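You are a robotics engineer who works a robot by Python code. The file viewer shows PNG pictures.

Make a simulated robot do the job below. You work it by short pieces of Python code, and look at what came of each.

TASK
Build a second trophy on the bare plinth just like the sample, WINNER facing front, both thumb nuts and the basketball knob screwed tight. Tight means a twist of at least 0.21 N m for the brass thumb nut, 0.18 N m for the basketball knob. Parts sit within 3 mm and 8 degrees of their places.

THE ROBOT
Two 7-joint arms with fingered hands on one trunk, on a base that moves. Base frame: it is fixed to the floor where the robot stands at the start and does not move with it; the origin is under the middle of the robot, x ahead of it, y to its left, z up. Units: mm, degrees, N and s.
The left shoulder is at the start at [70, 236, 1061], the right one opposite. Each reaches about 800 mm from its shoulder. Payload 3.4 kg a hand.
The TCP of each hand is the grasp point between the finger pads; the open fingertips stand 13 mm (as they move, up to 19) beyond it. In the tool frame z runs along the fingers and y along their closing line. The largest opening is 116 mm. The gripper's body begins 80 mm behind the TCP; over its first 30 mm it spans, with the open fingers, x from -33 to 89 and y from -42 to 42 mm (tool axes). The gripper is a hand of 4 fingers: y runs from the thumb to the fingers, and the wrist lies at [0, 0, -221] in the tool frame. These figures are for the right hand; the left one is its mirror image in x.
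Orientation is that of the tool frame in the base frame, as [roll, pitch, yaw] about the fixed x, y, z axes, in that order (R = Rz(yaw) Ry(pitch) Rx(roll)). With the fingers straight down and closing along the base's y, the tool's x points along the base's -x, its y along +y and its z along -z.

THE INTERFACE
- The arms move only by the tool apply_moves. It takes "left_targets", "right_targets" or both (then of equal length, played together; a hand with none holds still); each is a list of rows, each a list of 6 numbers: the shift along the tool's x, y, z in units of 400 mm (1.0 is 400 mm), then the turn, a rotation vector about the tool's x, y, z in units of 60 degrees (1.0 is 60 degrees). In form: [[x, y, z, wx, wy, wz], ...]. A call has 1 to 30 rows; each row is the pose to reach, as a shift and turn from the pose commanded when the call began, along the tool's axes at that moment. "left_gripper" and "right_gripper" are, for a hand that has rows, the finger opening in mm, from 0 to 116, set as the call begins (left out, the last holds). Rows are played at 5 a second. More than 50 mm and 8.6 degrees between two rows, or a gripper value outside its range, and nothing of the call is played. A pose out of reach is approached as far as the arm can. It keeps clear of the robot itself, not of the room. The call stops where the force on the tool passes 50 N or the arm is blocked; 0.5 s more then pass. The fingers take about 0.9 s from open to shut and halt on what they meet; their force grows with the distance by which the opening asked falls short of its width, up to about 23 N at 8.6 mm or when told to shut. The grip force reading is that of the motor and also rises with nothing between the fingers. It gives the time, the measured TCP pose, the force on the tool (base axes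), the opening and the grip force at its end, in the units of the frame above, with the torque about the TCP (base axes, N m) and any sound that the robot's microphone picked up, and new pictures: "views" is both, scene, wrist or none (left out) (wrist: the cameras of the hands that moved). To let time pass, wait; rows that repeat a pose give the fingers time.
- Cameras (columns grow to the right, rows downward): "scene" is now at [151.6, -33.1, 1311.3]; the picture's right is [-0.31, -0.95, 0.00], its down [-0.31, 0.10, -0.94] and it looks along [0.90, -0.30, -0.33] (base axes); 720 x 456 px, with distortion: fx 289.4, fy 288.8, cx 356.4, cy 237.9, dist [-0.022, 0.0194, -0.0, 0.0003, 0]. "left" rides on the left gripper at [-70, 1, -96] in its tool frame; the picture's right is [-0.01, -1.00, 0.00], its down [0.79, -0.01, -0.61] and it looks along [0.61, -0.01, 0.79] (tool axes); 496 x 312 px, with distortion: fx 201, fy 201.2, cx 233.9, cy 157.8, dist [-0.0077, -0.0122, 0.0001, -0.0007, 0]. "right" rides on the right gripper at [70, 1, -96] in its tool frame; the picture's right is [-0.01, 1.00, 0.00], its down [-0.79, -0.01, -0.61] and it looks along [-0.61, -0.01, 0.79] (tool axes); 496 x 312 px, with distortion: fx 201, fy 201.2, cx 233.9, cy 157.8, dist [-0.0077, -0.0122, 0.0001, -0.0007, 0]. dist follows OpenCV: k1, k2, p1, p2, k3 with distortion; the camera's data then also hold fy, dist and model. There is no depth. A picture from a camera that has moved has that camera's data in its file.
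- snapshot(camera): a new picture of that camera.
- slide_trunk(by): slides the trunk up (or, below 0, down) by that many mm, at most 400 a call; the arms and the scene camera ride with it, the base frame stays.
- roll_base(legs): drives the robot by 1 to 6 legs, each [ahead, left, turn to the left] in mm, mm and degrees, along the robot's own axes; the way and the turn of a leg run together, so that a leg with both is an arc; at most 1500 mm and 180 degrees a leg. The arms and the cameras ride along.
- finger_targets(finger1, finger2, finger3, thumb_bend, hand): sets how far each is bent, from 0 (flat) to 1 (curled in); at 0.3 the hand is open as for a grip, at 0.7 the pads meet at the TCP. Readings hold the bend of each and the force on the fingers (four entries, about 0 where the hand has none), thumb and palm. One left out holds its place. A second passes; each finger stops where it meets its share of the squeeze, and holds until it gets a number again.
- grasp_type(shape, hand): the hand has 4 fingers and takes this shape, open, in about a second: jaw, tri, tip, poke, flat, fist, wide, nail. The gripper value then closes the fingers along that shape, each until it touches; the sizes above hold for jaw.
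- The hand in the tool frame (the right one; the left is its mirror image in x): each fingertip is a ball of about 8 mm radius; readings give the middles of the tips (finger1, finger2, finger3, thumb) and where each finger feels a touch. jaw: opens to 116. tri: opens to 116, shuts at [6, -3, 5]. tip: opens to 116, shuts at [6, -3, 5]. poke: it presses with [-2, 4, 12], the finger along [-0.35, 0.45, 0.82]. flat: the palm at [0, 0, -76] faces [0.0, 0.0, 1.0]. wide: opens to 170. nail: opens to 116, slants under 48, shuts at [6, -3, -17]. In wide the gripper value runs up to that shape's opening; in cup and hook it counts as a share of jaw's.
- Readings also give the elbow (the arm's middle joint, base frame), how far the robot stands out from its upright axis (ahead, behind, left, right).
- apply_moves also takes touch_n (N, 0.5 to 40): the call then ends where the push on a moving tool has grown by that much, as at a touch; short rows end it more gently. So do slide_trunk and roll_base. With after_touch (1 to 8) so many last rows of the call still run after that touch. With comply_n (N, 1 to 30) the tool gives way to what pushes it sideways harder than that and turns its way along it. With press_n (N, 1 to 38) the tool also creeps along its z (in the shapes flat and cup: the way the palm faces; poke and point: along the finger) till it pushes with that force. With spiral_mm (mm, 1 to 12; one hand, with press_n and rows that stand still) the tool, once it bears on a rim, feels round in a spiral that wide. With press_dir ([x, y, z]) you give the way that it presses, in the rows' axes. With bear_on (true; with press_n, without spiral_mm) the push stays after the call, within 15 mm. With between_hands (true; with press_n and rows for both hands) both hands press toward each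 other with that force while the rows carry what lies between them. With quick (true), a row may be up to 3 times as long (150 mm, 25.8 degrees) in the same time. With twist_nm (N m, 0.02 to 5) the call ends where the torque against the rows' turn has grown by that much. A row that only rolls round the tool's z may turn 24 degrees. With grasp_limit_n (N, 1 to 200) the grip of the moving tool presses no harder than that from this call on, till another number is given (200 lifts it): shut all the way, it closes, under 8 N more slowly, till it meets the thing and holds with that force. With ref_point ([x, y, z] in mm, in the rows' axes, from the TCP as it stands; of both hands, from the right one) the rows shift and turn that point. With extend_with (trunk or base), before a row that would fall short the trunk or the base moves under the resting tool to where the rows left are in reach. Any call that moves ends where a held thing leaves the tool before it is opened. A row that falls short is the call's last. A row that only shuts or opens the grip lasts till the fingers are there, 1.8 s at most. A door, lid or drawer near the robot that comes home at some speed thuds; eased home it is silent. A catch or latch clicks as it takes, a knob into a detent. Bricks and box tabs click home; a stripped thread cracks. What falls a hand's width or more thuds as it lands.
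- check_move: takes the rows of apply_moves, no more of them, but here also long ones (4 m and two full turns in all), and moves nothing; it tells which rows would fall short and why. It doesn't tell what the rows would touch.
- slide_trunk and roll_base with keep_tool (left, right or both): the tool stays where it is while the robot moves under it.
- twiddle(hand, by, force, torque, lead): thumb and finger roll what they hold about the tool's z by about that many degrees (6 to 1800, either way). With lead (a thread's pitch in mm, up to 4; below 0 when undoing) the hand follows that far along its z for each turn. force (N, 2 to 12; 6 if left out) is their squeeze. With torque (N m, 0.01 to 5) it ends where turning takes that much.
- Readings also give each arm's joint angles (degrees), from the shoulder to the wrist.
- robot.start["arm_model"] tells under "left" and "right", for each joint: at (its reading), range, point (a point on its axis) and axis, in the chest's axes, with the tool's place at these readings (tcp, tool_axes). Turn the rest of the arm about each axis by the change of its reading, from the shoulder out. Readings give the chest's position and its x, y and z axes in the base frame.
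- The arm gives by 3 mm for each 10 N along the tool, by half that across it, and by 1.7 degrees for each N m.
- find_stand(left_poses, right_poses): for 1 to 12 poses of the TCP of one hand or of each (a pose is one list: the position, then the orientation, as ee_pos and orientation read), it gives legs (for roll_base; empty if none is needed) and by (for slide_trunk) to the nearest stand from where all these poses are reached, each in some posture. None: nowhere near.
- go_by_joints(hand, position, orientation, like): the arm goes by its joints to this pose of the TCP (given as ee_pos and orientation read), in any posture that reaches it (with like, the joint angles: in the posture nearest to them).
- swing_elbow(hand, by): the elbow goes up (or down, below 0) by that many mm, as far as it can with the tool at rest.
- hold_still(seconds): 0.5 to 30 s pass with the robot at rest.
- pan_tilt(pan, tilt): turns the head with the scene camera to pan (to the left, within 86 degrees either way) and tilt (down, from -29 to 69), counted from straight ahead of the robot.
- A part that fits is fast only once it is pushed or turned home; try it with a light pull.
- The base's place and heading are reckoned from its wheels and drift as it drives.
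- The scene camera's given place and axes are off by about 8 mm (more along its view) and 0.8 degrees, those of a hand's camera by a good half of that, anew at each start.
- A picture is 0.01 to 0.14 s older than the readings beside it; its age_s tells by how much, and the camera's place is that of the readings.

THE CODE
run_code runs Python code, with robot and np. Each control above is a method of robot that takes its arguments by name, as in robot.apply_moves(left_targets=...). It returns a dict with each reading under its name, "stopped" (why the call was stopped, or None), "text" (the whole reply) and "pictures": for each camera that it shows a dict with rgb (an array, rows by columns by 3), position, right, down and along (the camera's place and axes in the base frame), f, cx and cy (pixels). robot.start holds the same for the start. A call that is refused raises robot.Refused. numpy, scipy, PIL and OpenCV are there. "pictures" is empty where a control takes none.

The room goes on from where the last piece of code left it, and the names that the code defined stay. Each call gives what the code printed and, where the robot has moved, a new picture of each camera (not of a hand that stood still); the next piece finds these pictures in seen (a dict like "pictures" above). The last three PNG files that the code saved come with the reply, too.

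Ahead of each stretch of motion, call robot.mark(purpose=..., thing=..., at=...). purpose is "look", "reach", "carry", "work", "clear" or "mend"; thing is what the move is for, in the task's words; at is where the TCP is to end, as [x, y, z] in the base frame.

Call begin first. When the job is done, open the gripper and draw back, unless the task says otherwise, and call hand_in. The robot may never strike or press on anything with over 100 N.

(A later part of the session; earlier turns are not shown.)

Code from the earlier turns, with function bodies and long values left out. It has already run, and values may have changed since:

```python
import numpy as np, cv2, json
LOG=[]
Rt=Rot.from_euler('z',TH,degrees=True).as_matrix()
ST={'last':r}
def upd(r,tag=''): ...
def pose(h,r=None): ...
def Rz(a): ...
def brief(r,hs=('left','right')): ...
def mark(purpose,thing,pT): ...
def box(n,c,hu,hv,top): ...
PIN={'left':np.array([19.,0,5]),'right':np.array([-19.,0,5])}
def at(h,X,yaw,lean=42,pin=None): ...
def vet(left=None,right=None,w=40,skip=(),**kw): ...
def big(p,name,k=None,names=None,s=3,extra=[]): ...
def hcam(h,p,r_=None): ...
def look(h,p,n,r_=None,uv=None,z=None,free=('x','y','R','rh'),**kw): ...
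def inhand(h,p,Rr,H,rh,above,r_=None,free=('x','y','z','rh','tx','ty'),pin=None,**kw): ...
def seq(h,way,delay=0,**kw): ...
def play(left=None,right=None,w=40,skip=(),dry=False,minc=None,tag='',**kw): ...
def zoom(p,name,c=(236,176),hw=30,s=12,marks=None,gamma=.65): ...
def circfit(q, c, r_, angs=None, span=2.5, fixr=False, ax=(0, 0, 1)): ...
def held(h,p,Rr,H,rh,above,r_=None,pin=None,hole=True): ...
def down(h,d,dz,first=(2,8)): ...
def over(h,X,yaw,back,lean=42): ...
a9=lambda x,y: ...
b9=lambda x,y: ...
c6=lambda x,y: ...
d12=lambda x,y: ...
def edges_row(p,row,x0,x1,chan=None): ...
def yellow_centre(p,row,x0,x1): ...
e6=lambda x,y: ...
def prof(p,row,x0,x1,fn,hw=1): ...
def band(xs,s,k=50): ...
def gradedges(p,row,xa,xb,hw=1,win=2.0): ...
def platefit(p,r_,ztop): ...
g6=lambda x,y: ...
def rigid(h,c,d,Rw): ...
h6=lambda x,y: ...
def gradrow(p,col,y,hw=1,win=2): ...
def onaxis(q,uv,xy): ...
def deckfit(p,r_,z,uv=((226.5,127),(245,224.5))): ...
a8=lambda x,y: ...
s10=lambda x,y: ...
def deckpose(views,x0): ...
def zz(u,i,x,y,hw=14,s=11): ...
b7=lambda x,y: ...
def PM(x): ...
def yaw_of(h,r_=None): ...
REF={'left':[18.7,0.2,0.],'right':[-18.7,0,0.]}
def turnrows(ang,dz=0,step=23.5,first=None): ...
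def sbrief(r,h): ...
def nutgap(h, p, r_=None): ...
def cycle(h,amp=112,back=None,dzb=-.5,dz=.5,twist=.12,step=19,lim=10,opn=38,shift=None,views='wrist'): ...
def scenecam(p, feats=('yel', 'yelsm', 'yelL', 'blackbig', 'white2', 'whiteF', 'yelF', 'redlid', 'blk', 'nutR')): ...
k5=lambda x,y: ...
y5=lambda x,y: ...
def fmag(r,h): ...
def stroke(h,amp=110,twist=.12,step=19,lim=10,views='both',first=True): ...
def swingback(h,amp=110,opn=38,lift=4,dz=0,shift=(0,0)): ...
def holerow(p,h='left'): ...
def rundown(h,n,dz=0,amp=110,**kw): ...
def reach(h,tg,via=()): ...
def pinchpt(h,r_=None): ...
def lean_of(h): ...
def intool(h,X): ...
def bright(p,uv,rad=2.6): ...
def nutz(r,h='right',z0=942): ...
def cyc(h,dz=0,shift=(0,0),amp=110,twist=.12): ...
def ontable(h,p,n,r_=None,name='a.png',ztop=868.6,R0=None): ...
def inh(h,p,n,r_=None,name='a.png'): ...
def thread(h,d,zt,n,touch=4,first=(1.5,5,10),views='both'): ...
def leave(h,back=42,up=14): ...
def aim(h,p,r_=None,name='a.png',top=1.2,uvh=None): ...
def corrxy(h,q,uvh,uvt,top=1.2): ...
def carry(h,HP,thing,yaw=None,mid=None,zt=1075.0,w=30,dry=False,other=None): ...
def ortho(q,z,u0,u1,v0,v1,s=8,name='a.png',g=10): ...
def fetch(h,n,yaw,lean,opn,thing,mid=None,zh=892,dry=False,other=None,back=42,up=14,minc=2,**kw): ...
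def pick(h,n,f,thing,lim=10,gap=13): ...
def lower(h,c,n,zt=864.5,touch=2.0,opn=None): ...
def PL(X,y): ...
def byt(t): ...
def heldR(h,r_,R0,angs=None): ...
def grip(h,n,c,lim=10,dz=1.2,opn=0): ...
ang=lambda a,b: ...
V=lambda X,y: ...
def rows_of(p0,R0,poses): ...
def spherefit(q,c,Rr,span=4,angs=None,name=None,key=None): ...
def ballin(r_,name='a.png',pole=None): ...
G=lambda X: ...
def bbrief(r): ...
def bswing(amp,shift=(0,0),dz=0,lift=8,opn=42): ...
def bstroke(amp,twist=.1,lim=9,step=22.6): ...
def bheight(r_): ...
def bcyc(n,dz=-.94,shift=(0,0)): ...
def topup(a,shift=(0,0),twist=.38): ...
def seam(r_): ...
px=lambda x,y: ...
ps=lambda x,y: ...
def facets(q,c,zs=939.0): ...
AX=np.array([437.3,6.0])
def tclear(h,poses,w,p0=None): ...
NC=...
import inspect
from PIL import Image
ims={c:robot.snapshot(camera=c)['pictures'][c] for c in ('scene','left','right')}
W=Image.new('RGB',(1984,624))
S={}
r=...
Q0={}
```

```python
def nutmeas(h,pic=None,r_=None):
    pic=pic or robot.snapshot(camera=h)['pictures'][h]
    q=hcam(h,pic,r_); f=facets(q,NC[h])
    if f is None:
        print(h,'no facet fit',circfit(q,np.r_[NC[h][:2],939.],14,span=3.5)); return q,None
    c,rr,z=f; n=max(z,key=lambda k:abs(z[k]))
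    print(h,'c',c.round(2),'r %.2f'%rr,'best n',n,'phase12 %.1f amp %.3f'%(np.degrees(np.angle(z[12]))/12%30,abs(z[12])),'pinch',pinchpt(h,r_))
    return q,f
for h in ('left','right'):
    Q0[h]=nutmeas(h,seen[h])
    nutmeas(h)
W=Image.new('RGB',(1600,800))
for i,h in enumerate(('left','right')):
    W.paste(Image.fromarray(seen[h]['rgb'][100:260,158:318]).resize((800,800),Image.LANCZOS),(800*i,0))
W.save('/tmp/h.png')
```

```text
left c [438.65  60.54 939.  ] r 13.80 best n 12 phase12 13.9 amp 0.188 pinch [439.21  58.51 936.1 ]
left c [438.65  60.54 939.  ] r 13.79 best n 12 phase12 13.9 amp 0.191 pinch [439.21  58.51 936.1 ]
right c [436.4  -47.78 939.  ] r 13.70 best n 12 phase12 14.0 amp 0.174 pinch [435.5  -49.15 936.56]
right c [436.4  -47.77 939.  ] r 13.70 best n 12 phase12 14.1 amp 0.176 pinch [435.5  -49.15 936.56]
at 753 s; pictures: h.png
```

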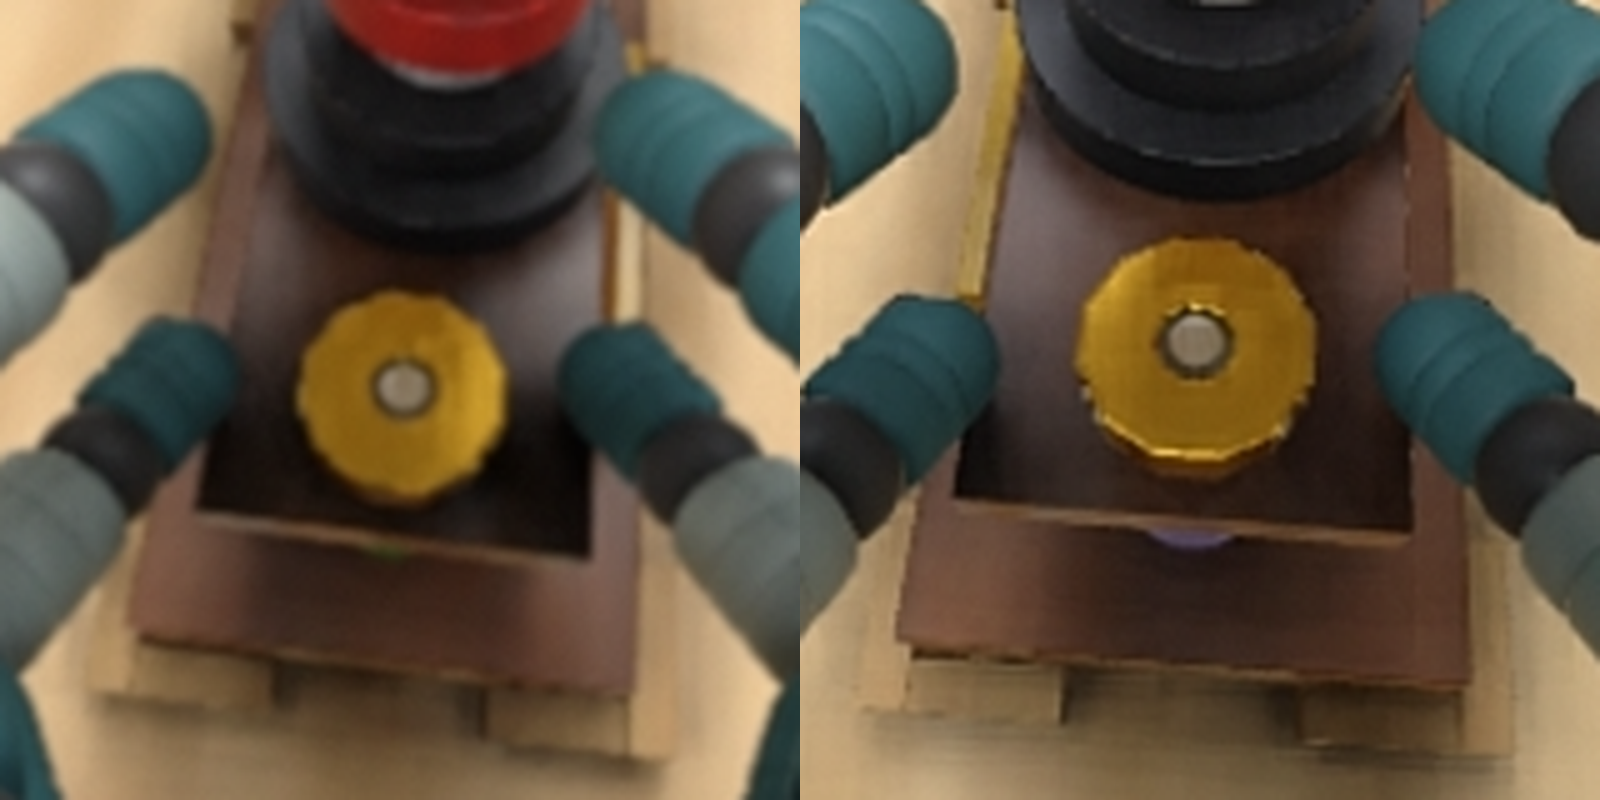

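```python
for tag,r in LOG:
    if 'left_ee_pos' not in r: continue
    for h in ('left','right'):
        Tq=np.array(r[h+'_ft_torque'])@Rt
        pn=pinchpt(h,r)
        if np.linalg.norm(pn[:2]-NC[h][:2])<25 and 925<pn[2]<945 and abs(Tq[2])>0.08:
            p,R_=pose(h,r); F=np.array(r[h+'_wrist_force'])@Rt; Ta=Tq+np.cross((p-np.r_[NC[h][:2],935])/1000,F)
            print(r['time_s'],h,tag,'yaw %.1f lean %.0f'%(yaw_of(h,r),lean_of(h,r)),pn,'w',r[h+'_width'],'gf',r[h+'_grasp_force'],'ff',r[h+'_finger forces'],'F',F,'Ta',Ta.round(2).tolist(),str(r['stopped'])[:50])
```

```text
Traceback (most recent call last):
  File "code209", line 8, in <module>
    print(r['time_s'],h,tag,'yaw %.1f lean %.0f'%(yaw_of(h,r),lean_of(h,r)),pn,'w',r[h+'_width'],'gf',r[h+'_grasp_force'],'ff',r[h+'_finger forces'],'F',F,'Ta',Ta.round(2).tolist(),str(r['stopped'])[:50])
                                                              ~~~~~~~^^^^^
TypeError: lean_of() takes 1 positional argument but 2 were given
at 753 s; pictures: none, as the robot has not moved
```

```python
for tag,r in LOG:
    if 'left_ee_pos' not in r: continue
    for h in ('left','right'):
        Tq=np.array(r[h+'_ft_torque'])@Rt
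        pn=pinchpt(h,r)
        if np.linalg.norm(pn[:2]-NC[h][:2])<25 and 925<pn[2]<945 and r[h+'_grasp_force']>3:
            p,R_=pose(h,r); F=np.array(r[h+'_wrist_force'])@Rt; Ta=Tq+np.cross((p-np.r_[NC[h][:2],935])/1000,F)
            print(r['time_s'],h,tag,'yaw %.1f lean %.0f'%(yaw_of(h,r),np.degrees(np.arccos(-R_[2,2]))),pn,'w',r[h+'_width'],'gf',r[h+'_grasp_force'],'ff',r[h+'_finger forces'],'F',F,'Ta',Ta.round(2).tolist(),str(r['stopped'])[:50])
```

```text
29.1 left  yaw -15.2 lean 42 [437.74  62.68 932.6 ] w 7.4 gf 23.0 ff [0.1, 21.3, 21.5, 0.0, 0.1, 0.0] F [ 1.15 -1.06 -0.9 ] Ta [-0.0, 0.04, 0.01] stopped in row 4 (left hand): the force on the too
111.2 left  yaw 146.1 lean 0 [437.74  62.89 943.43] w 5.1 gf 23.2 ff [0.0, 20.4, 18.9, 0.1, 0.0, 0.0] F [-0.88 -1.62  1.2 ] Ta [0.0, 0.02, 0.04] None
114.5 left  yaw 36.1 lean 0 [436.74  62.67 940.07] w 5.1 gf 22.9 ff [0.0, 20.6, 20.7, 0.0, 0.0, 0.0] F [-1.13 -0.97  3.3 ] Ta [0.0, 0.03, 0.03] None
122.3 left  yaw 36.2 lean 0 [438.56  62.98 936.37] w 3.2 gf 10.0 ff [0.1, 7.2, 9.7, 0.0, 0.1, 0.1] F [-0.1  -2.82  4.  ] Ta [-0.01, -0.04, 0.09] None
131.5 left  yaw 129.6 lean 0 [434.07  68.9  939.2 ] w 5.0 gf 9.7 ff [0.0, 10.3, 8.1, 0.1, 0.0, 0.0] F [-6.92  9.46  2.  ] Ta [-0.0, -0.04, -0.13] stopped in row 4 (left hand): the torque grew by t
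134.1 left  yaw 132.2 lean 6 [426.4   69.25 933.52] w 4.2 gf 10.2 ff [0.0, 6.4, 6.6, 0.1, 0.0, 0.0] F [-4.69  2.49  1.7 ] Ta [-0.0, 0.05, -0.02] None
144.6 left  yaw 35.7 lean 0 [436.    59.5  938.23] w 8.1 gf 9.6 ff [0.0, 10.5, 7.7, 0.0, 0.1, 0.0] F [-1.98  1.82  1.  ] Ta [0.02, -0.0, 0.02] None
156.4 left  yaw 35.7 lean 0 [437.32  60.32 937.63] w 4.7 gf 10.2 ff [0.1, 11.4, 8.7, 0.1, 0.0, 0.0] F [-0.98  2.3   1.5 ] Ta [0.02, 0.03, -0.0] None
166.3 left  yaw 35.5 lean 0 [437.67  60.2  937.73] w 5.6 gf 9.7 ff [0.0, 10.3, 7.1, 0.1, 0.0, 0.0] F [-3.39  1.6  -1.2 ] Ta [0.04, 0.03, 0.05] None
176.3 left  yaw 35.9 lean 0 [436.68  59.81 936.43] w 6.5 gf 9.9 ff [0.0, 8.9, 7.9, 0.0, 0.0, 0.1] F [-0.03  1.49 -1.5 ] Ta [0.02, 0.02, 0.04] None
188.3 left  yaw 35.8 lean 0 [437.94  60.62 937.73] w 5.1 gf 9.9 ff [0.1, 10.0, 7.8, 0.1, 0.0, 0.0] F [-1.66  1.83  1.7 ] Ta [0.04, 0.01, 0.05] None
195.6 left  yaw 35.8 lean 0 [435.97  60.43 937.43] w 4.6 gf 10.2 ff [0.0, 9.9, 8.5, 0.0, 0.0, 0.0] F [-0.57  2.35  1.3 ] Ta [0.02, -0.01, 0.03] None
202.4 left  yaw 35.5 lean 0 [436.15  58.75 937.8 ] w 4.0 gf 9.7 ff [0.0, 9.6, 7.5, 0.1, 0.1, 0.1] F [-2.99  1.11 -2.  ] Ta [0.04, -0.01, 0.01] None
212.3 left  yaw 35.8 lean 0 [436.58  59.91 935.9 ] w 4.8 gf 9.6 ff [0.0, 11.0, 7.5, 0.1, 0.0, 0.1] F [-3.19  2.21 -0.4 ] Ta [-0.01, 0.04, 0.05] None
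218.0 left  yaw 146.1 lean 0 [436.22  60.47 936.03] w 6.6 gf 10.0 ff [0.1, 9.7, 9.2, 0.1, 0.0, 0.1] F [-1.41  0.32  0.8 ] Ta [0.09, -0.01, 0.15] stopped in row 1 (left hand): the torque grew by t
228.6 left  yaw 35.9 lean 0 [437.75  60.3  938.33] w 5.7 gf 9.5 ff [0.0, 8.9, 8.5, 0.0, 0.1, 0.0] F [-1.5  -0.57 -2.9 ] Ta [0.01, -0.02, 0.07] None
238.4 left  yaw 36.0 lean 0 [437.63  60.66 936.6 ] w 6.1 gf 9.7 ff [0.1, 6.9, 8.0, 0.0, 0.0, 0.1] F [-0.12 -0.26 -2.2 ] Ta [-0.01, 0.02, 0.06] None
245.6 left  yaw 35.8 lean 0 [438.46  60.4  938.4 ] w 4.9 gf 10.2 ff [0.0, 8.1, 8.0, 0.0, 0.0, 0.0] F [ 2.06  2.18 -1.4 ] Ta [0.02, 0.01, 0.06] None
255.8 left  yaw 36.2 lean 0 [438.22  59.97 937.83] w 7.2 gf 10.0 ff [0.0, 10.0, 8.4, 0.0, 0.1, 0.0] F [-1.6  -0.29 -0.8 ] Ta [0.03, -0.02, 0.12] stopped in row 7 (left hand): the torque grew by t
263.2 left  yaw 136.3 lean 0 [438.06  60.61 936.53] w 1.9 gf 18.3 ff [0.0, 15.8, 14.9, 0.0, 0.0, 0.1] F [-0.94 -0.89 -0.6 ] Ta [0.03, 0.01, -0.01] None
269.0 left  yaw 82.7 lean 0 [438.84  60.48 936.1 ] w 1.9 gf 18.0 ff [0.0, 18.8, 17.1, 0.0, 0.1, 0.1] F [-0.65 -1.1  -0.4 ] Ta [0.0, -0.01, 0.13] stopped in row 15 (left hand): the torque grew by 
271.1 left  yaw 77.0 lean 0 [437.8   59.31 936.9 ] w 1.9 gf 17.7 ff [0.1, 22.3, 19.9, 0.1, 0.0, 0.0] F [-2.46 -1.69 -0.3 ] Ta [-0.02, -0.03, 0.38] None
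293.8 right  yaw 75.6 lean 44 [437.06 -46.6  941.49] w 10.7 gf 12.8 ff [0.1, 11.4, 11.8, 0.0, 0.0, 0.0] F [-0.36  0.4   2.7 ] Ta [0.01, 0.01, 0.04] stopped in row 8 (right hand): the force on the to
309.3 right  yaw -144.3 lean 0 [437.26 -48.78 939.1 ] w 5.4 gf 10.6 ff [0.1, 8.9, 10.5, 0.1, 0.0, 0.0] F [4.13 1.79 2.4 ] Ta [-0.06, 0.05, 0.04] None
316.2 right  yaw -143.8 lean 0 [437.2 -47.6 937.4] w 4.4 gf 10.2 ff [0.0, 8.1, 9.5, 0.0, 0.0, 0.0] F [ 1.76 -0.4  -2.  ] Ta [-0.0, -0.03, 0.04] None
326.1 right  yaw -144.6 lean 0 [436.89 -49.45 937.37] w 5.4 gf 10.0 ff [0.0, 7.5, 9.6, 0.1, 0.0, 0.0] F [ 3.38  0.97 -0.4 ] Ta [-0.05, -0.01, 0.03] None
336.1 right  yaw -144.0 lean 0 [436.28 -47.69 938.87] w 6.1 gf 9.8 ff [0.0, 8.2, 10.7, 0.0, 0.0, 0.0] F [ 2.23 -1.08 -2.5 ] Ta [0.02, -0.03, 0.02] None
345.9 right  yaw -143.9 lean 0 [436.73 -48.34 938.07] w 6.9 gf 9.7 ff [0.0, 7.3, 7.8, 0.0, 0.1, 0.0] F [ 0.8  -0.12 -2.7 ] Ta [-0.02, -0.0, 0.06] None
355.7 right  yaw -144.1 lean 0 [437.2  -48.44 938.63] w 6.5 gf 9.8 ff [0.0, 8.3, 9.0, 0.1, 0.1, 0.0] F [ 1.77 -0.72 -2.8 ] Ta [-0.02, -0.03, 0.07] None
362.3 right  yaw -143.8 lean 0 [437.44 -48.24 937.9 ] w 4.2 gf 10.3 ff [0.0, 8.3, 7.6, 0.0, 0.1, 0.0] F [-0.54  0.86 -1.4 ] Ta [-0.02, 0.04, 0.02] None
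372.1 right  yaw -144.3 lean 0 [437.57 -48.79 937.33] w 5.3 gf 10.1 ff [0.1, 7.7, 8.8, 0.0, 0.1, 0.0] F [ 3.51  2.3  -1.3 ] Ta [-0.03, 0.04, 0.07] None
379.2 right  yaw -144.0 lean 0 [438.49 -48.75 938.57] w 4.8 gf 10.0 ff [0.1, 7.4, 9.1, 0.1, 0.0, 0.1] F [ 1.3  -0.89 -3.4 ] Ta [0.01, -0.02, 0.05] None
389.3 right  yaw -144.0 lean 0 [438.19 -47.91 938.  ] w 4.3 gf 9.9 ff [0.0, 7.3, 9.2, 0.0, 0.0, 0.1] F [ 2.42 -1.01 -1.6 ] Ta [-0.04, 0.0, 0.03] None
399.1 right  yaw -143.9 lean 0 [436.04 -47.96 938.33] w 6.9 gf 10.0 ff [0.0, 7.7, 9.9, 0.0, 0.0, 0.1] F [ 3.   -0.57  0.5 ] Ta [-0.03, 0.0, 0.0] None
408.0 right  yaw -144.1 lean 0 [436.37 -48.75 937.47] w 4.3 gf 9.9 ff [0.0, 8.3, 8.5, 0.0, 0.1, 0.1] F [ 0.52 -0.23 -1.  ] Ta [-0.01, -0.04, 0.01] None
417.8 right  yaw -143.8 lean 0 [436.55 -47.91 938.07] w 5.1 gf 9.8 ff [0.0, 6.5, 7.7, 0.0, 0.1, 0.0] F [ 2.4   0.16 -1.4 ] Ta [0.0, 0.0, 0.04] None
424.9 right  yaw -144.1 lean 0 [435.83 -47.89 936.37] w 5.4 gf 10.5 ff [0.0, 9.2, 10.2, 0.0, 0.0, 0.0] F [ 1.58 -0.79 -1.4 ] Ta [0.02, 0.02, 0.09] None
433.1 right  yaw -39.9 lean 0 [436.31 -48.6  937.3 ] w 5.5 gf 18.1 ff [0.0, 15.3, 15.1, 0.1, 0.0, 0.0] F [ 0.71  0.38 -1.8 ] Ta [0.0, 0.05, -0.02] None
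438.8 right  yaw -111.8 lean 0 [436.91 -47.53 936.33] w 5.4 gf 17.6 ff [0.1, 16.7, 18.6, 0.0, 0.0, 0.0] F [1.47 1.2  1.1 ] Ta [-0.02, -0.01, 0.24] stopped in row 19 (right hand): the torque grew by
440.9 right  yaw -117.6 lean 0 [436.77 -47.98 937.33] w 5.5 gf 17.9 ff [0.0, 19.0, 20.0, 0.1, 0.0, 0.0] F [ 0.4   0.36 -1.1 ] Ta [-0.01, 0.03, 0.36] None
at 753 s; pictures: none, as the robot has not moved
```

```python
NC['right']=np.array([436.4,-47.8,938.8]); NC['left']=np.array([438.6,60.5,938.8])
h='right'; p,R_=pose(h); d=np.r_[NC[h][:2],935.6]-pinchpt(h)
S=[(p+d,R_)]*4
mark('mend','brass thumb nut',S[-1][0])
r=upd(robot.apply_moves(right_targets=rows_of(p,R_,S),right_gripper=0,grasp_limit_n=20,views='wrist'),'renut')
brief(r,['right']); print(pinchpt(h),r.get('right_touch'))
```

```text
t 754.0 stopped: None
  right T [437.23 -44.39 955.7 ] z [-0.063, 0.882, -0.466] w 14.6 gf 0.0 F [0.31 0.87 0.2 ] Tq [-0.06  0.02 -0.02] ff [0.1, 0.1, 0.1, 0.1, 0.0, 0.0]
   tips [[19.0, 15.2, 4.7], [-19.2, 20.8, 4.8], [-19.3, -21.8, 4.5], [19.0, -11.8, 5.3]] q [86.8, 66.0, -89.0, 121.9, -41.9, 45.4, -150.3]
   ["right joints allow a turn about the tool's z of: [360.0, -30.0]"]
[437.49 -48.82 936.56] None
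at 754 s; pictures: scene, right
```

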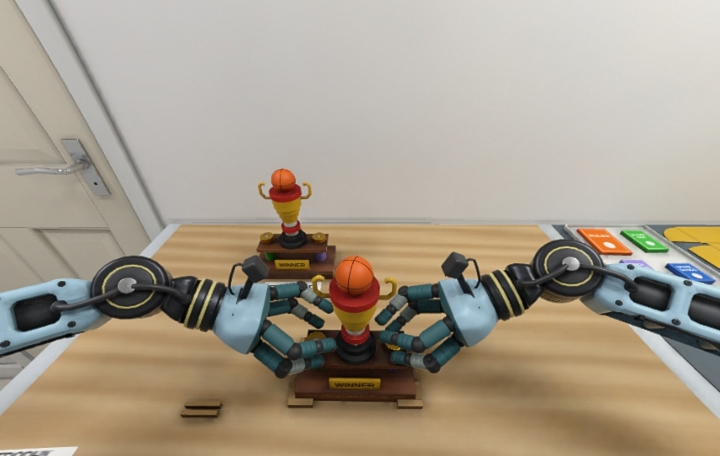

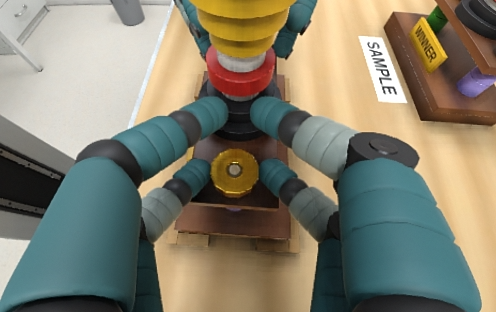

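```python
r=upd(robot.hold_still(seconds=1.0),'renut')
brief(r,['right']); print(pinchpt('right'),r.get('right_touch'))
nutmeas('right');
```

```text
t 755.7 stopped: None
  right T [437.31 -44.04 955.6 ] z [-0.06, 0.883, -0.466] w 4.2 gf 19.3 F [ 0.81 -0.44 -0.4 ] Tq [ 0.03 -0.01 -0.09] ff [0.0, 17.4, 17.3, 0.0, 0.1, 0.0]
   tips [[19.0, 5.9, 3.4], [-19.2, 18.0, 4.2], [-18.9, -19.1, 4.0], [19.6, -2.9, 3.7]] q [86.8, 66.1, -89.0, 122.0, -42.0, 45.2, -150.2]
[437.56 -48.47 936.46] [None, [-18.2, 13.2, 5.2], [-18.9, -13.8, 4.7], None]
right c [436.94 -48.52 939.  ] r 13.72 best n 12 phase12 15.0 amp 0.167 pinch [437.56 -48.47 936.46]
at 756 s; pictures: scene, right
```

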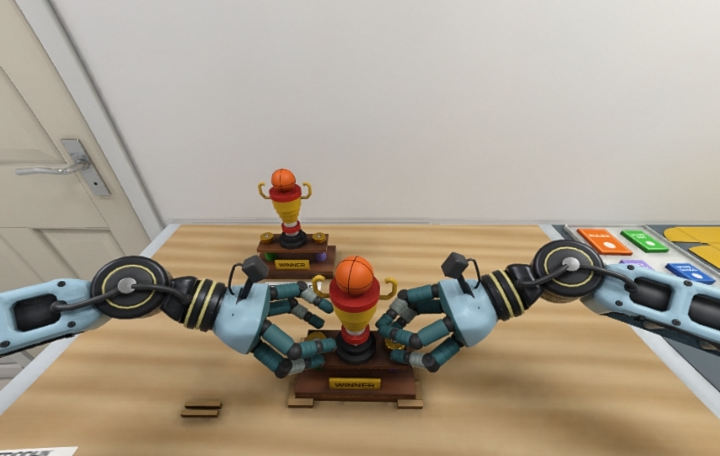

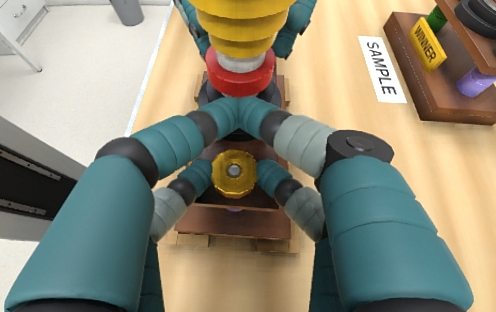

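```python
def nutturn(h,a,step=1.4,hold=3,d=(0,0,0),tw=0.45):
    c=pinchpt(h); c[:2]=NCX[h][:2]; n=max(1,int(np.ceil(a/step)))
    S=[rigid(h,c,np.array(d)*(i+1)/n,Rz(-a*(i+1)/n)) for i in range(n)]; S+=[S[-1]]*hold
    print(tclear(h,S[:n],0))
    rows=rows_of(*pose(h),S); tx=robot.check_move(**{h+'_targets':rows})['text'].split('\n')[0]; print(tx)
    if not tx.startswith('every row is in reach'): return None
    mark('mend','brass thumb nut',S[-1][0])
    r=upd(robot.apply_moves(**{h+'_targets':rows},twist_nm=tw,views='wrist'),'renut'); nutread(r,h); return r
def nutread(r,h):
    p,R_=pose(h,r); c=pinchpt(h,r); F=np.array(r[h+'_wrist_force'])@Rt; Tq=np.array(r[h+'_ft_torque'])@Rt; Ta=Tq+np.cross((p-c)/1000,F)
    print('t',r['time_s'],'yaw %.1f'%yaw_of(h,r),'pinch',c,'F',F,'Ta',Ta.round(3).tolist(),'ff',r[h+'_finger forces'],'tips',r[h+'_fingertips'][1:3],'touch',r.get(h+'_touch'),'stop',r['stopped'])
    ex=[l for l in r['text'].split('\n') if not l.startswith(('left_','right_','time_s','trunk travel','robot x','stands out','chest','head pan','left joints','right joints'))]
    print(ex)
NCX={'right':np.array([437.1,-48.4])}
r=nutturn('right',7)
nutmeas('right');
```

```text
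{'handles': (32.7, 0, [72.0, 0.0, -100.0]), 'ball': (60.9, 0, [72.0, 0.0, -100.0]), 'discs': (8.8, 4, [19.0, -8.0, 5.0])}
every row is in reach
t 757.4 yaw 87.2 pinch [437.13 -48.21 936.25] F [-1.2   0.61 -1.6 ] Ta [0.028, -0.005, 0.085] ff [0.1, 15.4, 16.4, 0.1, 0.0, 0.0] tips [[-19.3, 13.5, 3.5], [-18.3, -14.7, 3.0]] touch [None, [-19.3, 12.2, 2.5], [-19.1, -13.4, 3.1], None] stop None
[]
right c [436.72 -48.17 939.  ] r 13.80 best n 12 phase12 15.7 amp 0.118 pinch [437.13 -48.21 936.25]
at 757 s; pictures: scene, right
```

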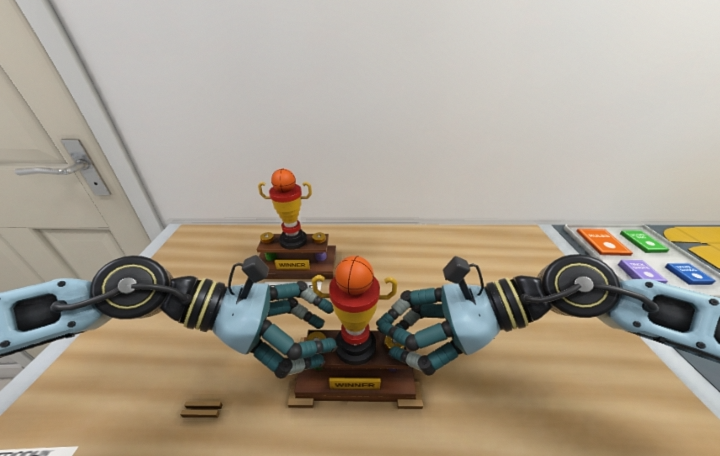

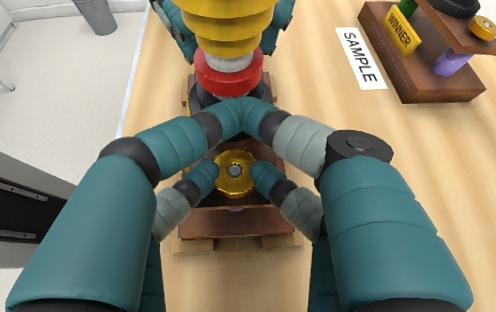

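```python
for t,h in ((263.2,'left'),(269.0,'left'),(271.1,'left'),(433.1,'right'),(438.8,'right'),(440.9,'right')):
    r_=[r for tag,r in LOG if abs(r.get('time_s',0)-t)<.06 and 'left_ee_pos' in r][0]
    print(t,h,r_[h+'_fingertips'],r_.get(h+'_touch'),r_[h+'_finger forces'])
pic=robot.snapshot(camera='right')['pictures']['right']
W=Image.new('RGB',(1600,800))
W.paste(Image.fromarray(Q0['right'][0]['rgb'][120:230,180:290]).resize((800,800),Image.LANCZOS),(0,0))
W.paste(Image.fromarray(pic['rgb'][120:230,180:290]).resize((800,800),Image.LANCZOS),(800,0)); W.save('/tmp/h.png')
```

```text
263.2 left [[-19.2, 2.8, 3.6], [19.1, 15.2, 4.1], [19.6, -14.8, 4.3], [-19.6, -3.3, 4.2]] [None, [19.1, 13.0, 4.2], [19.3, -13.0, 4.0], None] [0.0, 15.8, 14.9, 0.0, 0.0, 0.1]
269.0 left [[-19.2, 2.8, 3.6], [19.1, 15.2, 4.1], [19.6, -14.8, 4.3], [-19.6, -3.3, 4.2]] [None, [18.3, 13.4, 3.5], [18.8, -13.7, 3.6], None] [0.0, 18.8, 17.1, 0.0, 0.1, 0.1]
271.1 left [[-19.2, 2.8, 3.6], [19.1, 15.2, 4.1], [19.6, -14.8, 4.3], [-19.6, -3.3, 4.2]] [None, [17.8, 14.1, 4.2], [19.5, -12.8, 4.1], None] [0.1, 22.3, 19.9, 0.1, 0.0, 0.0]
433.1 right [[19.1, 5.7, 3.9], [-19.4, 18.9, 3.9], [-19.2, -17.0, 3.8], [18.6, -4.9, 4.6]] [None, [-18.4, 13.9, 3.6], [-18.4, -12.0, 4.0], None] [0.0, 15.3, 15.1, 0.1, 0.0, 0.0]
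438.8 right [[19.1, 5.7, 3.9], [-19.3, 18.1, 3.5], [-18.8, -18.9, 4.5], [18.6, -4.9, 4.6]] [None, [-19.3, 14.1, 3.9], [-18.5, -13.0, 3.6], None] [0.1, 16.7, 18.6, 0.0, 0.0, 0.0]
440.9 right [[19.1, 5.7, 3.9], [-18.3, 19.2, 4.8], [-18.8, -18.9, 4.5], [18.6, -4.9, 4.6]] [None, [-20.3, 13.4, 3.9], [-16.9, -12.9, 3.8], None] [0.0, 19.0, 20.0, 0.1, 0.0, 0.0]
at 757 s; pictures: h.png
```

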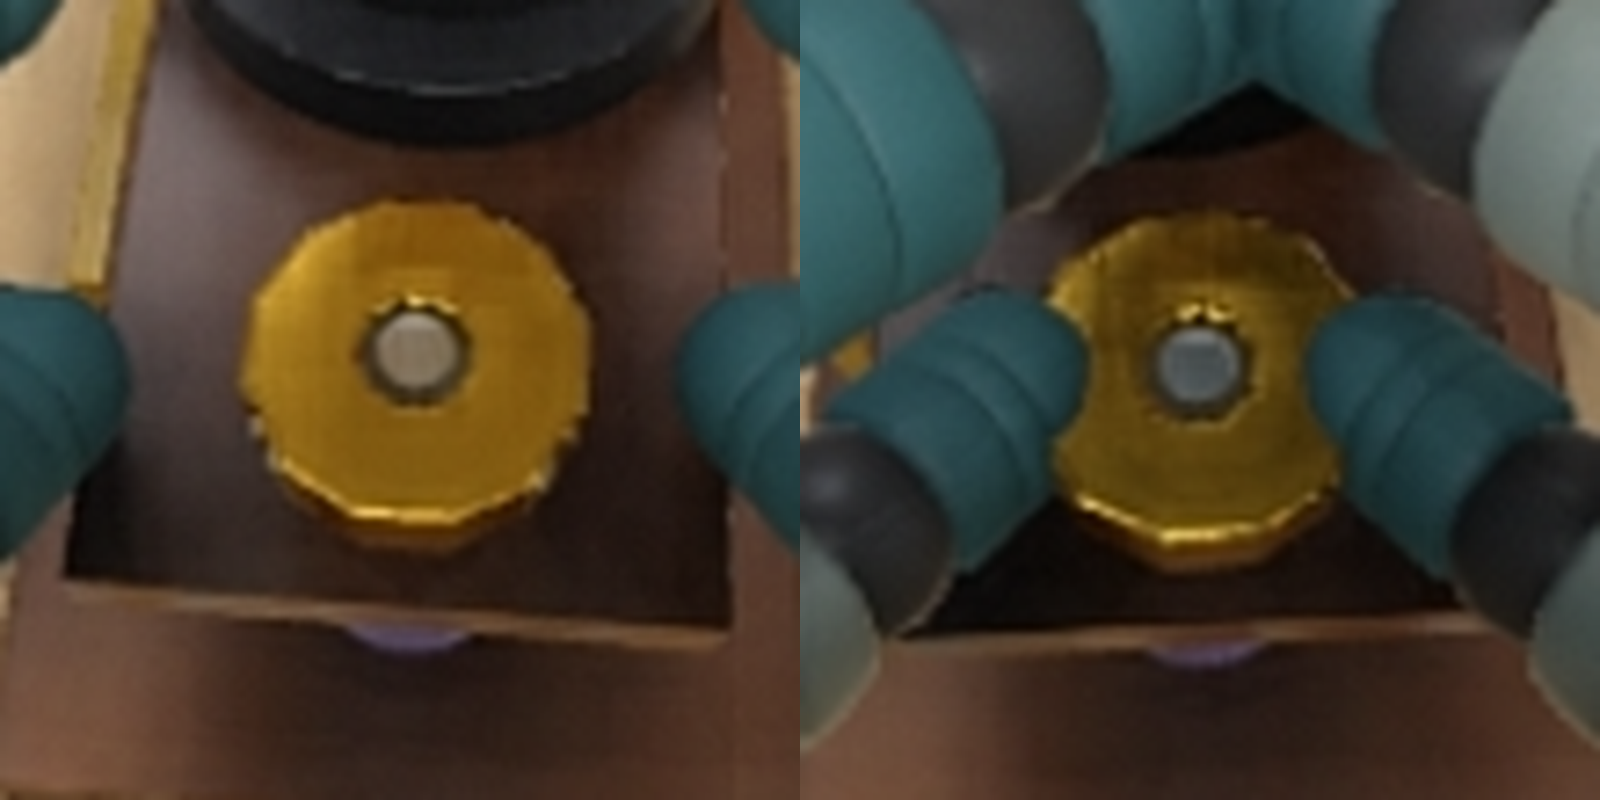

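```python
r=nutturn('right',6,step=1.5,d=(0,0,-0.5),tw=0.33)
nutmeas('right');
pic=robot.snapshot(camera='right')['pictures']['right']
Image.fromarray(pic['rgb'][120:230,180:290]).resize((800,800),Image.LANCZOS).save('/tmp/h.png')
```

```text
{'handles': (32.4, 3, [72.0, 0.0, -100.0]), 'ball': (60.6, 3, [72.0, 0.0, -100.0]), 'discs': (7.7, 3, [19.0, -8.0, 5.0])}
every row is in reach
t 758.9 yaw 81.5 pinch [436.25 -48.41 935.95] F [-0.49  1.85  0.7 ] Ta [-0.003, -0.031, 0.153] ff [0.0, 16.2, 17.3, 0.1, 0.0, 0.0] tips [[-18.4, 15.3, 3.0], [-18.3, -15.1, 2.2]] touch [None, [-18.9, 13.7, 3.3], [-19.6, -13.2, 2.5], None] stop None
[]
right c [436.78 -48.31 939.  ] r 13.85 best n 10 phase12 18.3 amp 0.069 pinch [436.25 -48.41 935.95]
at 759 s; pictures: scene, right, h.png
```

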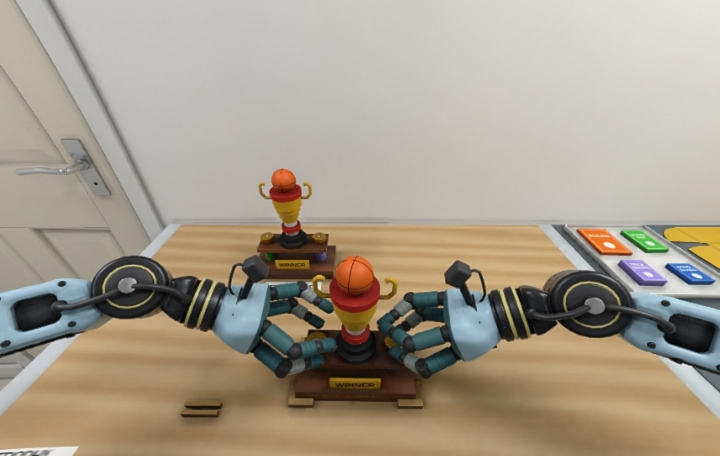

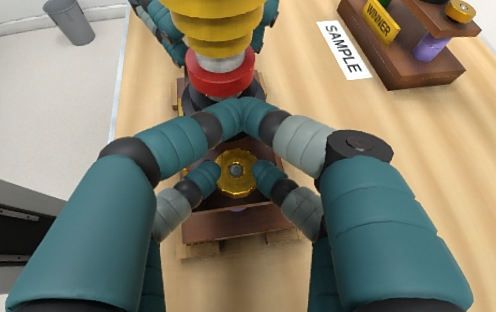

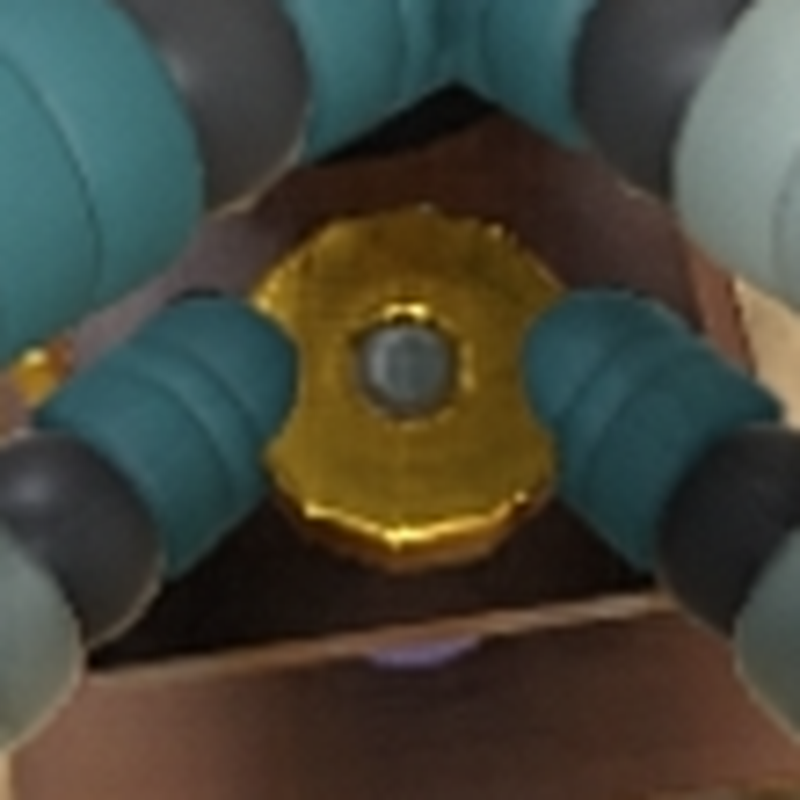

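```python
for i in range(2):
    r=upd(robot.hold_still(seconds=0.5),'renut'); nutread(r,'right')
print(r['right_joint angles'])
for a in (3,6,9,12):
    c=pinchpt('right'); S=[rigid('right',c,[0,0,0],Rz(-a))]
    print(a,robot.check_move(right_targets=rows_of(*pose('right'),S))['text'].split('\n')[0][:300])
```

```text
t 759.4 yaw 81.5 pinch [436.25 -48.41 935.95] F [-1.46  1.58  1.2 ] Ta [-0.01, -0.012, 0.157] ff [0.0, 16.1, 17.3, 0.0, 0.1, 0.0] tips [[-18.4, 15.3, 3.0], [-18.3, -15.1, 2.2]] touch [None, [-19.1, 12.7, 2.6], [-18.7, -13.5, 2.6], None] stop None
[]
t 759.9 yaw 81.5 pinch [436.25 -48.41 935.95] F [-1.37  1.62  0.3 ] Ta [0.015, -0.031, 0.187] ff [0.1, 16.2, 17.2, 0.1, 0.0, 0.1] tips [[-18.4, 15.3, 3.0], [-18.3, -15.1, 2.2]] touch [None, [-18.4, 12.7, 2.9], [-18.7, -14.1, 3.8], None] stop None
[]
[90.2, 71.7, -93.2, 131.9, -55.3, 32.5, -132.5]
3 every row is in reach
6 every row is in reach
9 every row is in reach
12 every row is in reach
at 760 s; pictures: scene
```

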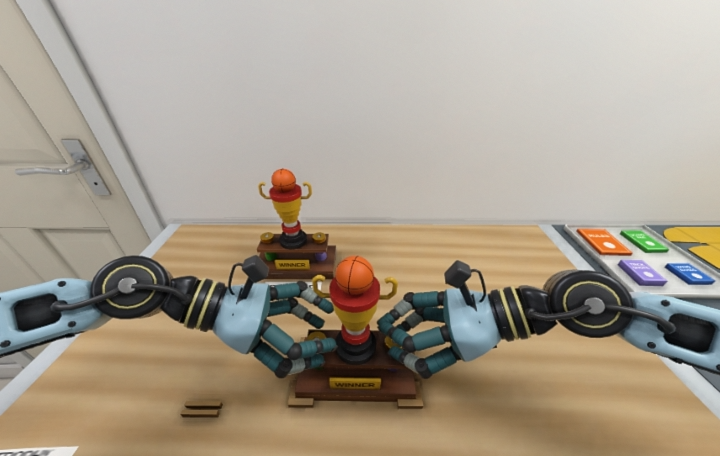

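```python
r=nutturn('right',7,step=1.75,tw=0.25)
nutmeas('right');
pic=robot.snapshot(camera='right')['pictures']['right']
Image.fromarray(pic['rgb'][120:230,180:290]).resize((800,800),Image.LANCZOS).save('/tmp/h.png')
print(r['right_joint angles'])
```

```text
{'handles': (32.9, 3, [72.0, 0.0, -100.0]), 'ball': (60.4, 3, [72.0, 0.0, -100.0]), 'discs': (7.2, 3, [19.0, -8.0, 5.0])}
every row is in reach
t 761.4 yaw 74.3 pinch [436.27 -48.23 936.16] F [-1.57  0.47 -1.8 ] Ta [-0.039, -0.026, 0.127] ff [0.1, 16.6, 17.7, 0.1, 0.0, 0.1] tips [[-18.4, 15.3, 3.0], [-18.9, -13.8, 2.5]] touch [None, [-18.5, 14.2, 3.3], [-17.7, -12.1, 2.8], None] stop None
[]
right c [436.61 -48.08 939.  ] r 13.78 best n 9 phase12 16.3 amp 0.156 pinch [436.27 -48.23 936.16]
[93.9, 73.6, -97.2, 137.0, -69.7, 26.8, -115.1]
at 761 s; pictures: scene, right, h.png
```

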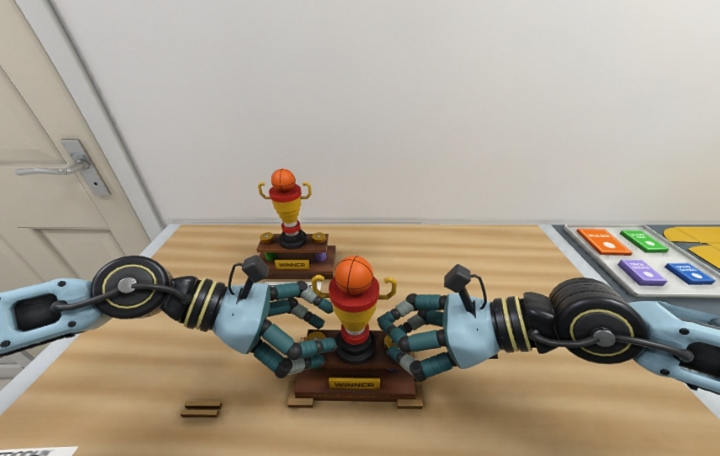

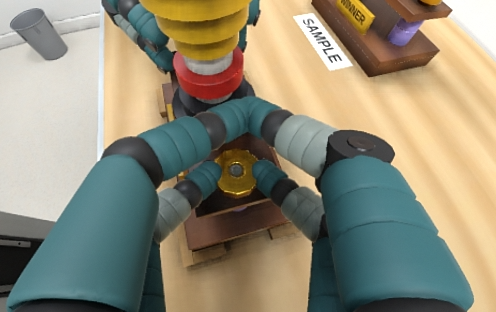

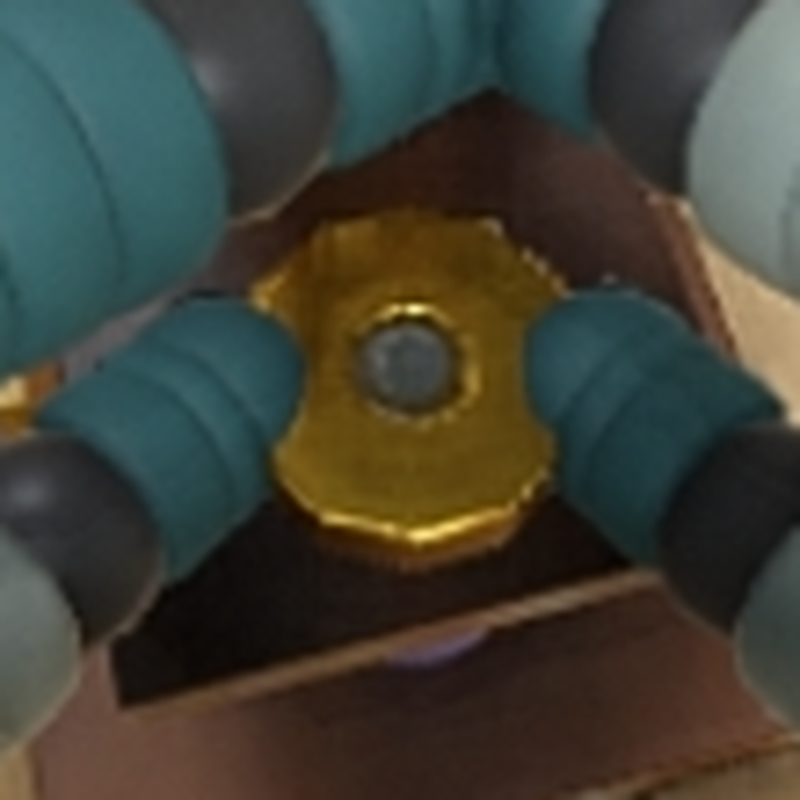

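```python
for tag,r in LOG:
    if 'left_ee_pos' not in r: continue
    t=r['time_s']
    if 262<t<275 or 432<t<444 or 700<t<746:
        h='left' if t<300 else 'right'
        if t>700:
            h=min(('left','right'),key=lambda k:np.linalg.norm(pinchpt(k,r)-np.r_[AX,1066]))
        p,R_=pose(h,r); c=pinchpt(h,r); F=np.array(r[h+'_wrist_force'])@Rt; Tq=np.array(r[h+'_ft_torque'])@Rt; Ta=Tq+np.cross((p-c)/1000,F)
        ex=[l[:150] for l in r['text'].split('\n') if not l.startswith(('left_','right_','time_s','trunk travel','robot x','stands out','chest','head pan','left joints','right joints'))]
        print(t,h,'yaw %.1f lean %.0f'%(yaw_of(h,r),np.degrees(np.arccos(-R_[2,2]))),c,'gf',r[h+'_grasp_force'],'ff',r[h+'_finger forces'][:4],'F',F,'Tz %.3f'%Ta[2],'tips',r[h+'_fingertips'][1][1:],r[h+'_fingertips'][2][1:],ex)
print(ST['last']['text'])
```

```text
263.2 left yaw 136.3 lean 0 [438.06  60.61 936.53] gf 18.3 ff [0.0, 15.8, 14.9, 0.0] F [-0.94 -0.89 -0.6 ] Tz -0.015 tips [15.2, 4.1] [-14.8, 4.3] []
269.0 left yaw 82.7 lean 0 [438.84  60.48 936.1 ] gf 18.0 ff [0.0, 18.8, 17.1, 0.0] F [-0.65 -1.1  -0.4 ] Tz 0.130 tips [15.2, 4.1] [-14.8, 4.3] ['stopped in row 15 (left hand): the torque grew by the amount asked; the commanded pose is now the measured one']
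271.1 left yaw 77.0 lean 0 [437.8   59.31 936.9 ] gf 17.7 ff [0.1, 22.3, 19.9, 0.1] F [-2.46 -1.69 -0.3 ] Tz 0.378 tips [15.2, 4.1] [-14.8, 4.3] []
433.1 right yaw -39.9 lean 0 [436.31 -48.6  937.3 ] gf 18.1 ff [0.0, 15.3, 15.1, 0.1] F [ 0.71  0.38 -1.8 ] Tz -0.016 tips [18.9, 3.9] [-17.0, 3.8] []
438.8 right yaw -111.8 lean 0 [436.91 -47.53 936.33] gf 17.6 ff [0.1, 16.7, 18.6, 0.0] F [1.47 1.2  1.1 ] Tz 0.237 tips [18.1, 3.5] [-18.9, 4.5] ['stopped in row 19 (right hand): the torque grew by the amount asked; the commanded pose is now the measured one']
440.9 right yaw -117.6 lean 0 [436.77 -47.98 937.33] gf 17.9 ff [0.0, 19.0, 20.0, 0.1] F [ 0.4   0.36 -1.1 ] Tz 0.363 tips [19.2, 4.8] [-18.9, 4.5] []
703.8 left yaw -179.8 lean 0 [ 455.17    6.87 1070.  ] gf 0.0 ff [0.0, 0.0, 0.0, 0.0] F [ 0.44 -0.04  0.  ] Tz 0.011 tips [29.0, 3.8] [-28.9, 5.0] []
707.7 left yaw -89.9 lean 0 [ 436.01   25.74 1068.2 ] gf 8.9 ff [8.5, 8.0, 7.8, 0.0] F [ 0.34 -2.87  1.3 ] Tz 0.046 tips [19.6, 4.1] [-18.5, 4.1] []
712.0 left yaw -179.9 lean 0 [ 455.53    6.43 1070.97] gf 0.1 ff [0.0, 0.1, 0.1, 0.0] F [ 0.04 -0.95  0.1 ] Tz 0.008 tips [29.0, 5.5] [-29.1, 4.0] []
716.1 left yaw -89.7 lean 0 [ 435.72   25.23 1070.4 ] gf 8.6 ff [8.4, 8.9, 8.4, 0.1] F [ 1.13 -1.28  2.3 ] Tz 0.071 tips [18.0, 5.2] [-20.2, 3.6] []
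720.3 left yaw -179.8 lean 0 [ 455.5     7.96 1071.67] gf 0.1 ff [0.0, 0.1, 0.1, 0.1] F [ 1.05 -0.24  0.4 ] Tz -0.005 tips [29.4, 4.5] [-28.9, 5.3] []
725.8 left yaw -89.9 lean 0 [ 436.16   26.22 1069.27] gf 9.1 ff [8.7, 9.5, 8.4, 0.0] F [-1.51 -1.65  0.3 ] Tz 0.051 tips [21.5, 3.4] [-16.2, 4.7] []
730.3 left yaw -179.8 lean 0 [ 456.1     5.84 1069.97] gf 0.2 ff [0.0, 0.1, 0.1, 0.0] F [ 1.03  0.39 -0.6 ] Tz 0.003 tips [29.9, 4.7] [-29.2, 5.4] []
737.2 left yaw -70.2 lean 0 [ 430.95   22.32 1070.23] gf 13.0 ff [16.7, 15.2, 15.1, 0.1] F [ 0.12 -3.7   2.  ] Tz -0.111 tips [18.1, 3.9] [-19.9, 3.6] ['stopped in row 27 (left hand): the torque grew by the amount asked; the commanded pose is now the measured one']
740.7 left yaw -79.1 lean 0 [ 434.11   23.57 1070.5 ] gf 13.4 ff [12.3, 17.7, 14.1, 0.1] F [-1.56  3.26  1.2 ] Tz 0.183 tips [17.7, 4.1] [-18.8, 3.7] []
742.6 left yaw -86.1 lean 0 [ 436.09   23.85 1070.77] gf 13.2 ff [12.8, 17.6, 14.0, 0.0] F [ 0.03  0.76 -0.2 ] Tz 0.212 tips [17.7, 4.1] [-18.8, 3.7] ['stopped in row 5 (left hand): the torque grew by the amount asked; the commanded pose is now the measured one']
743.1 left yaw -86.1 lean 0 [ 436.08   23.84 1070.73] gf 13.0 ff [12.4, 17.4, 14.0, 0.0] F [ 0.06  0.13 -0.8 ] Tz 0.211 tips [17.7, 4.1] [-18.8, 3.7] []
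743.6 left yaw -86.1 lean 0 [ 436.08   23.84 1070.73] gf 13.2 ff [12.6, 17.7, 14.4, 0.1] F [0.84 1.17 0.4 ] Tz 0.227 tips [17.7, 4.1] [-18.8, 3.7] []
744.1 left yaw -86.1 lean 0 [ 436.18   23.87 1070.63] gf 13.0 ff [13.0, 17.7, 14.5, 0.1] F [-0.29  0.21 -0.4 ] Tz 0.215 tips [17.7, 4.1] [-18.8, 3.7] []
time_s: 761.4
left_ee_pos: [728.6, -66.2, 955.2]
left_orientation: [-179.9, 61.8, 75.0]
left_wrist_force: [0.9, 0.0, 0.8]
left_mean force: [0.22, -0.18, 0.08]
left_ft_torque: [0.01, -0.02, 0.01]
left_width: 42.8
left_grasp_force: 0.1
left_shape: jaw
left_bend: [0.55, 0.55, 0.55, 0.55]
left_finger forces: [0.0, 0.1, 0.0, 0.1, 0.1, 0.0]
left_fingertips: [[-19.4, 29.8, 4.7], [19.5, 29.8, 4.8], [18.8, -30.0, 4.9], [-19.8, -30.3, 5.2]]
left_joint angles: [100.6, 71.5, -103.5, 129.2, -45.3, 34.6, -142.2]
left_elbow: [687.3, 412.1, 1086.6]
right_ee_pos: [691.5, -156.9, 955.3]
right_orientation: [-179.7, -62.2, 53.4]
right_wrist_force: [-1.3, 1.0, -1.8]
right_mean force: [-1.12, 0.15, -1.61]
right_ft_torque: [-0.02, 0.01, 0.12]
right_width: 3.8
right_grasp_force: 20.0
right_shape: jaw
right_bend: [0.7, 0.65, 0.67, 0.73]
right_finger forces: [0.1, 16.6, 17.7, 0.1, 0.0, 0.1]
right_fingertips: [[18.9, 6.8, 4.5], [-18.4, 15.3, 3.0], [-18.9, -13.8, 2.5], [18.1, 2.2, 0.9]]
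right_touch: [-, [-18.5, 14.2, 3.3], [-17.7, -12.1, 2.8], -]
right_joint angles: [93.9, 73.6, -97.2, 137.0, -69.7, 26.8, -115.1]
right_elbow: [328.0, -496.5, 1076.1]
right joints allow a turn about the tool's z of: [320.0, -60.0]
trunk travel left (down, up): [-579.0, 361.0]
robot x, y, heading: [342.9, 22.9, -20.8]
stands out: [453.0, 263.0, 553.0, 553.0]
chest position: [343.7, 22.5, 1072.0]
chest axes: [[0.9344, -0.3563, -0.0019], [0.3563, 0.9344, 0.0001], [0.0018, -0.0008, 1.0]]
head pan, tilt: [0.0, 36.1]
at 761 s; pictures: none, as the robot has not moved
```

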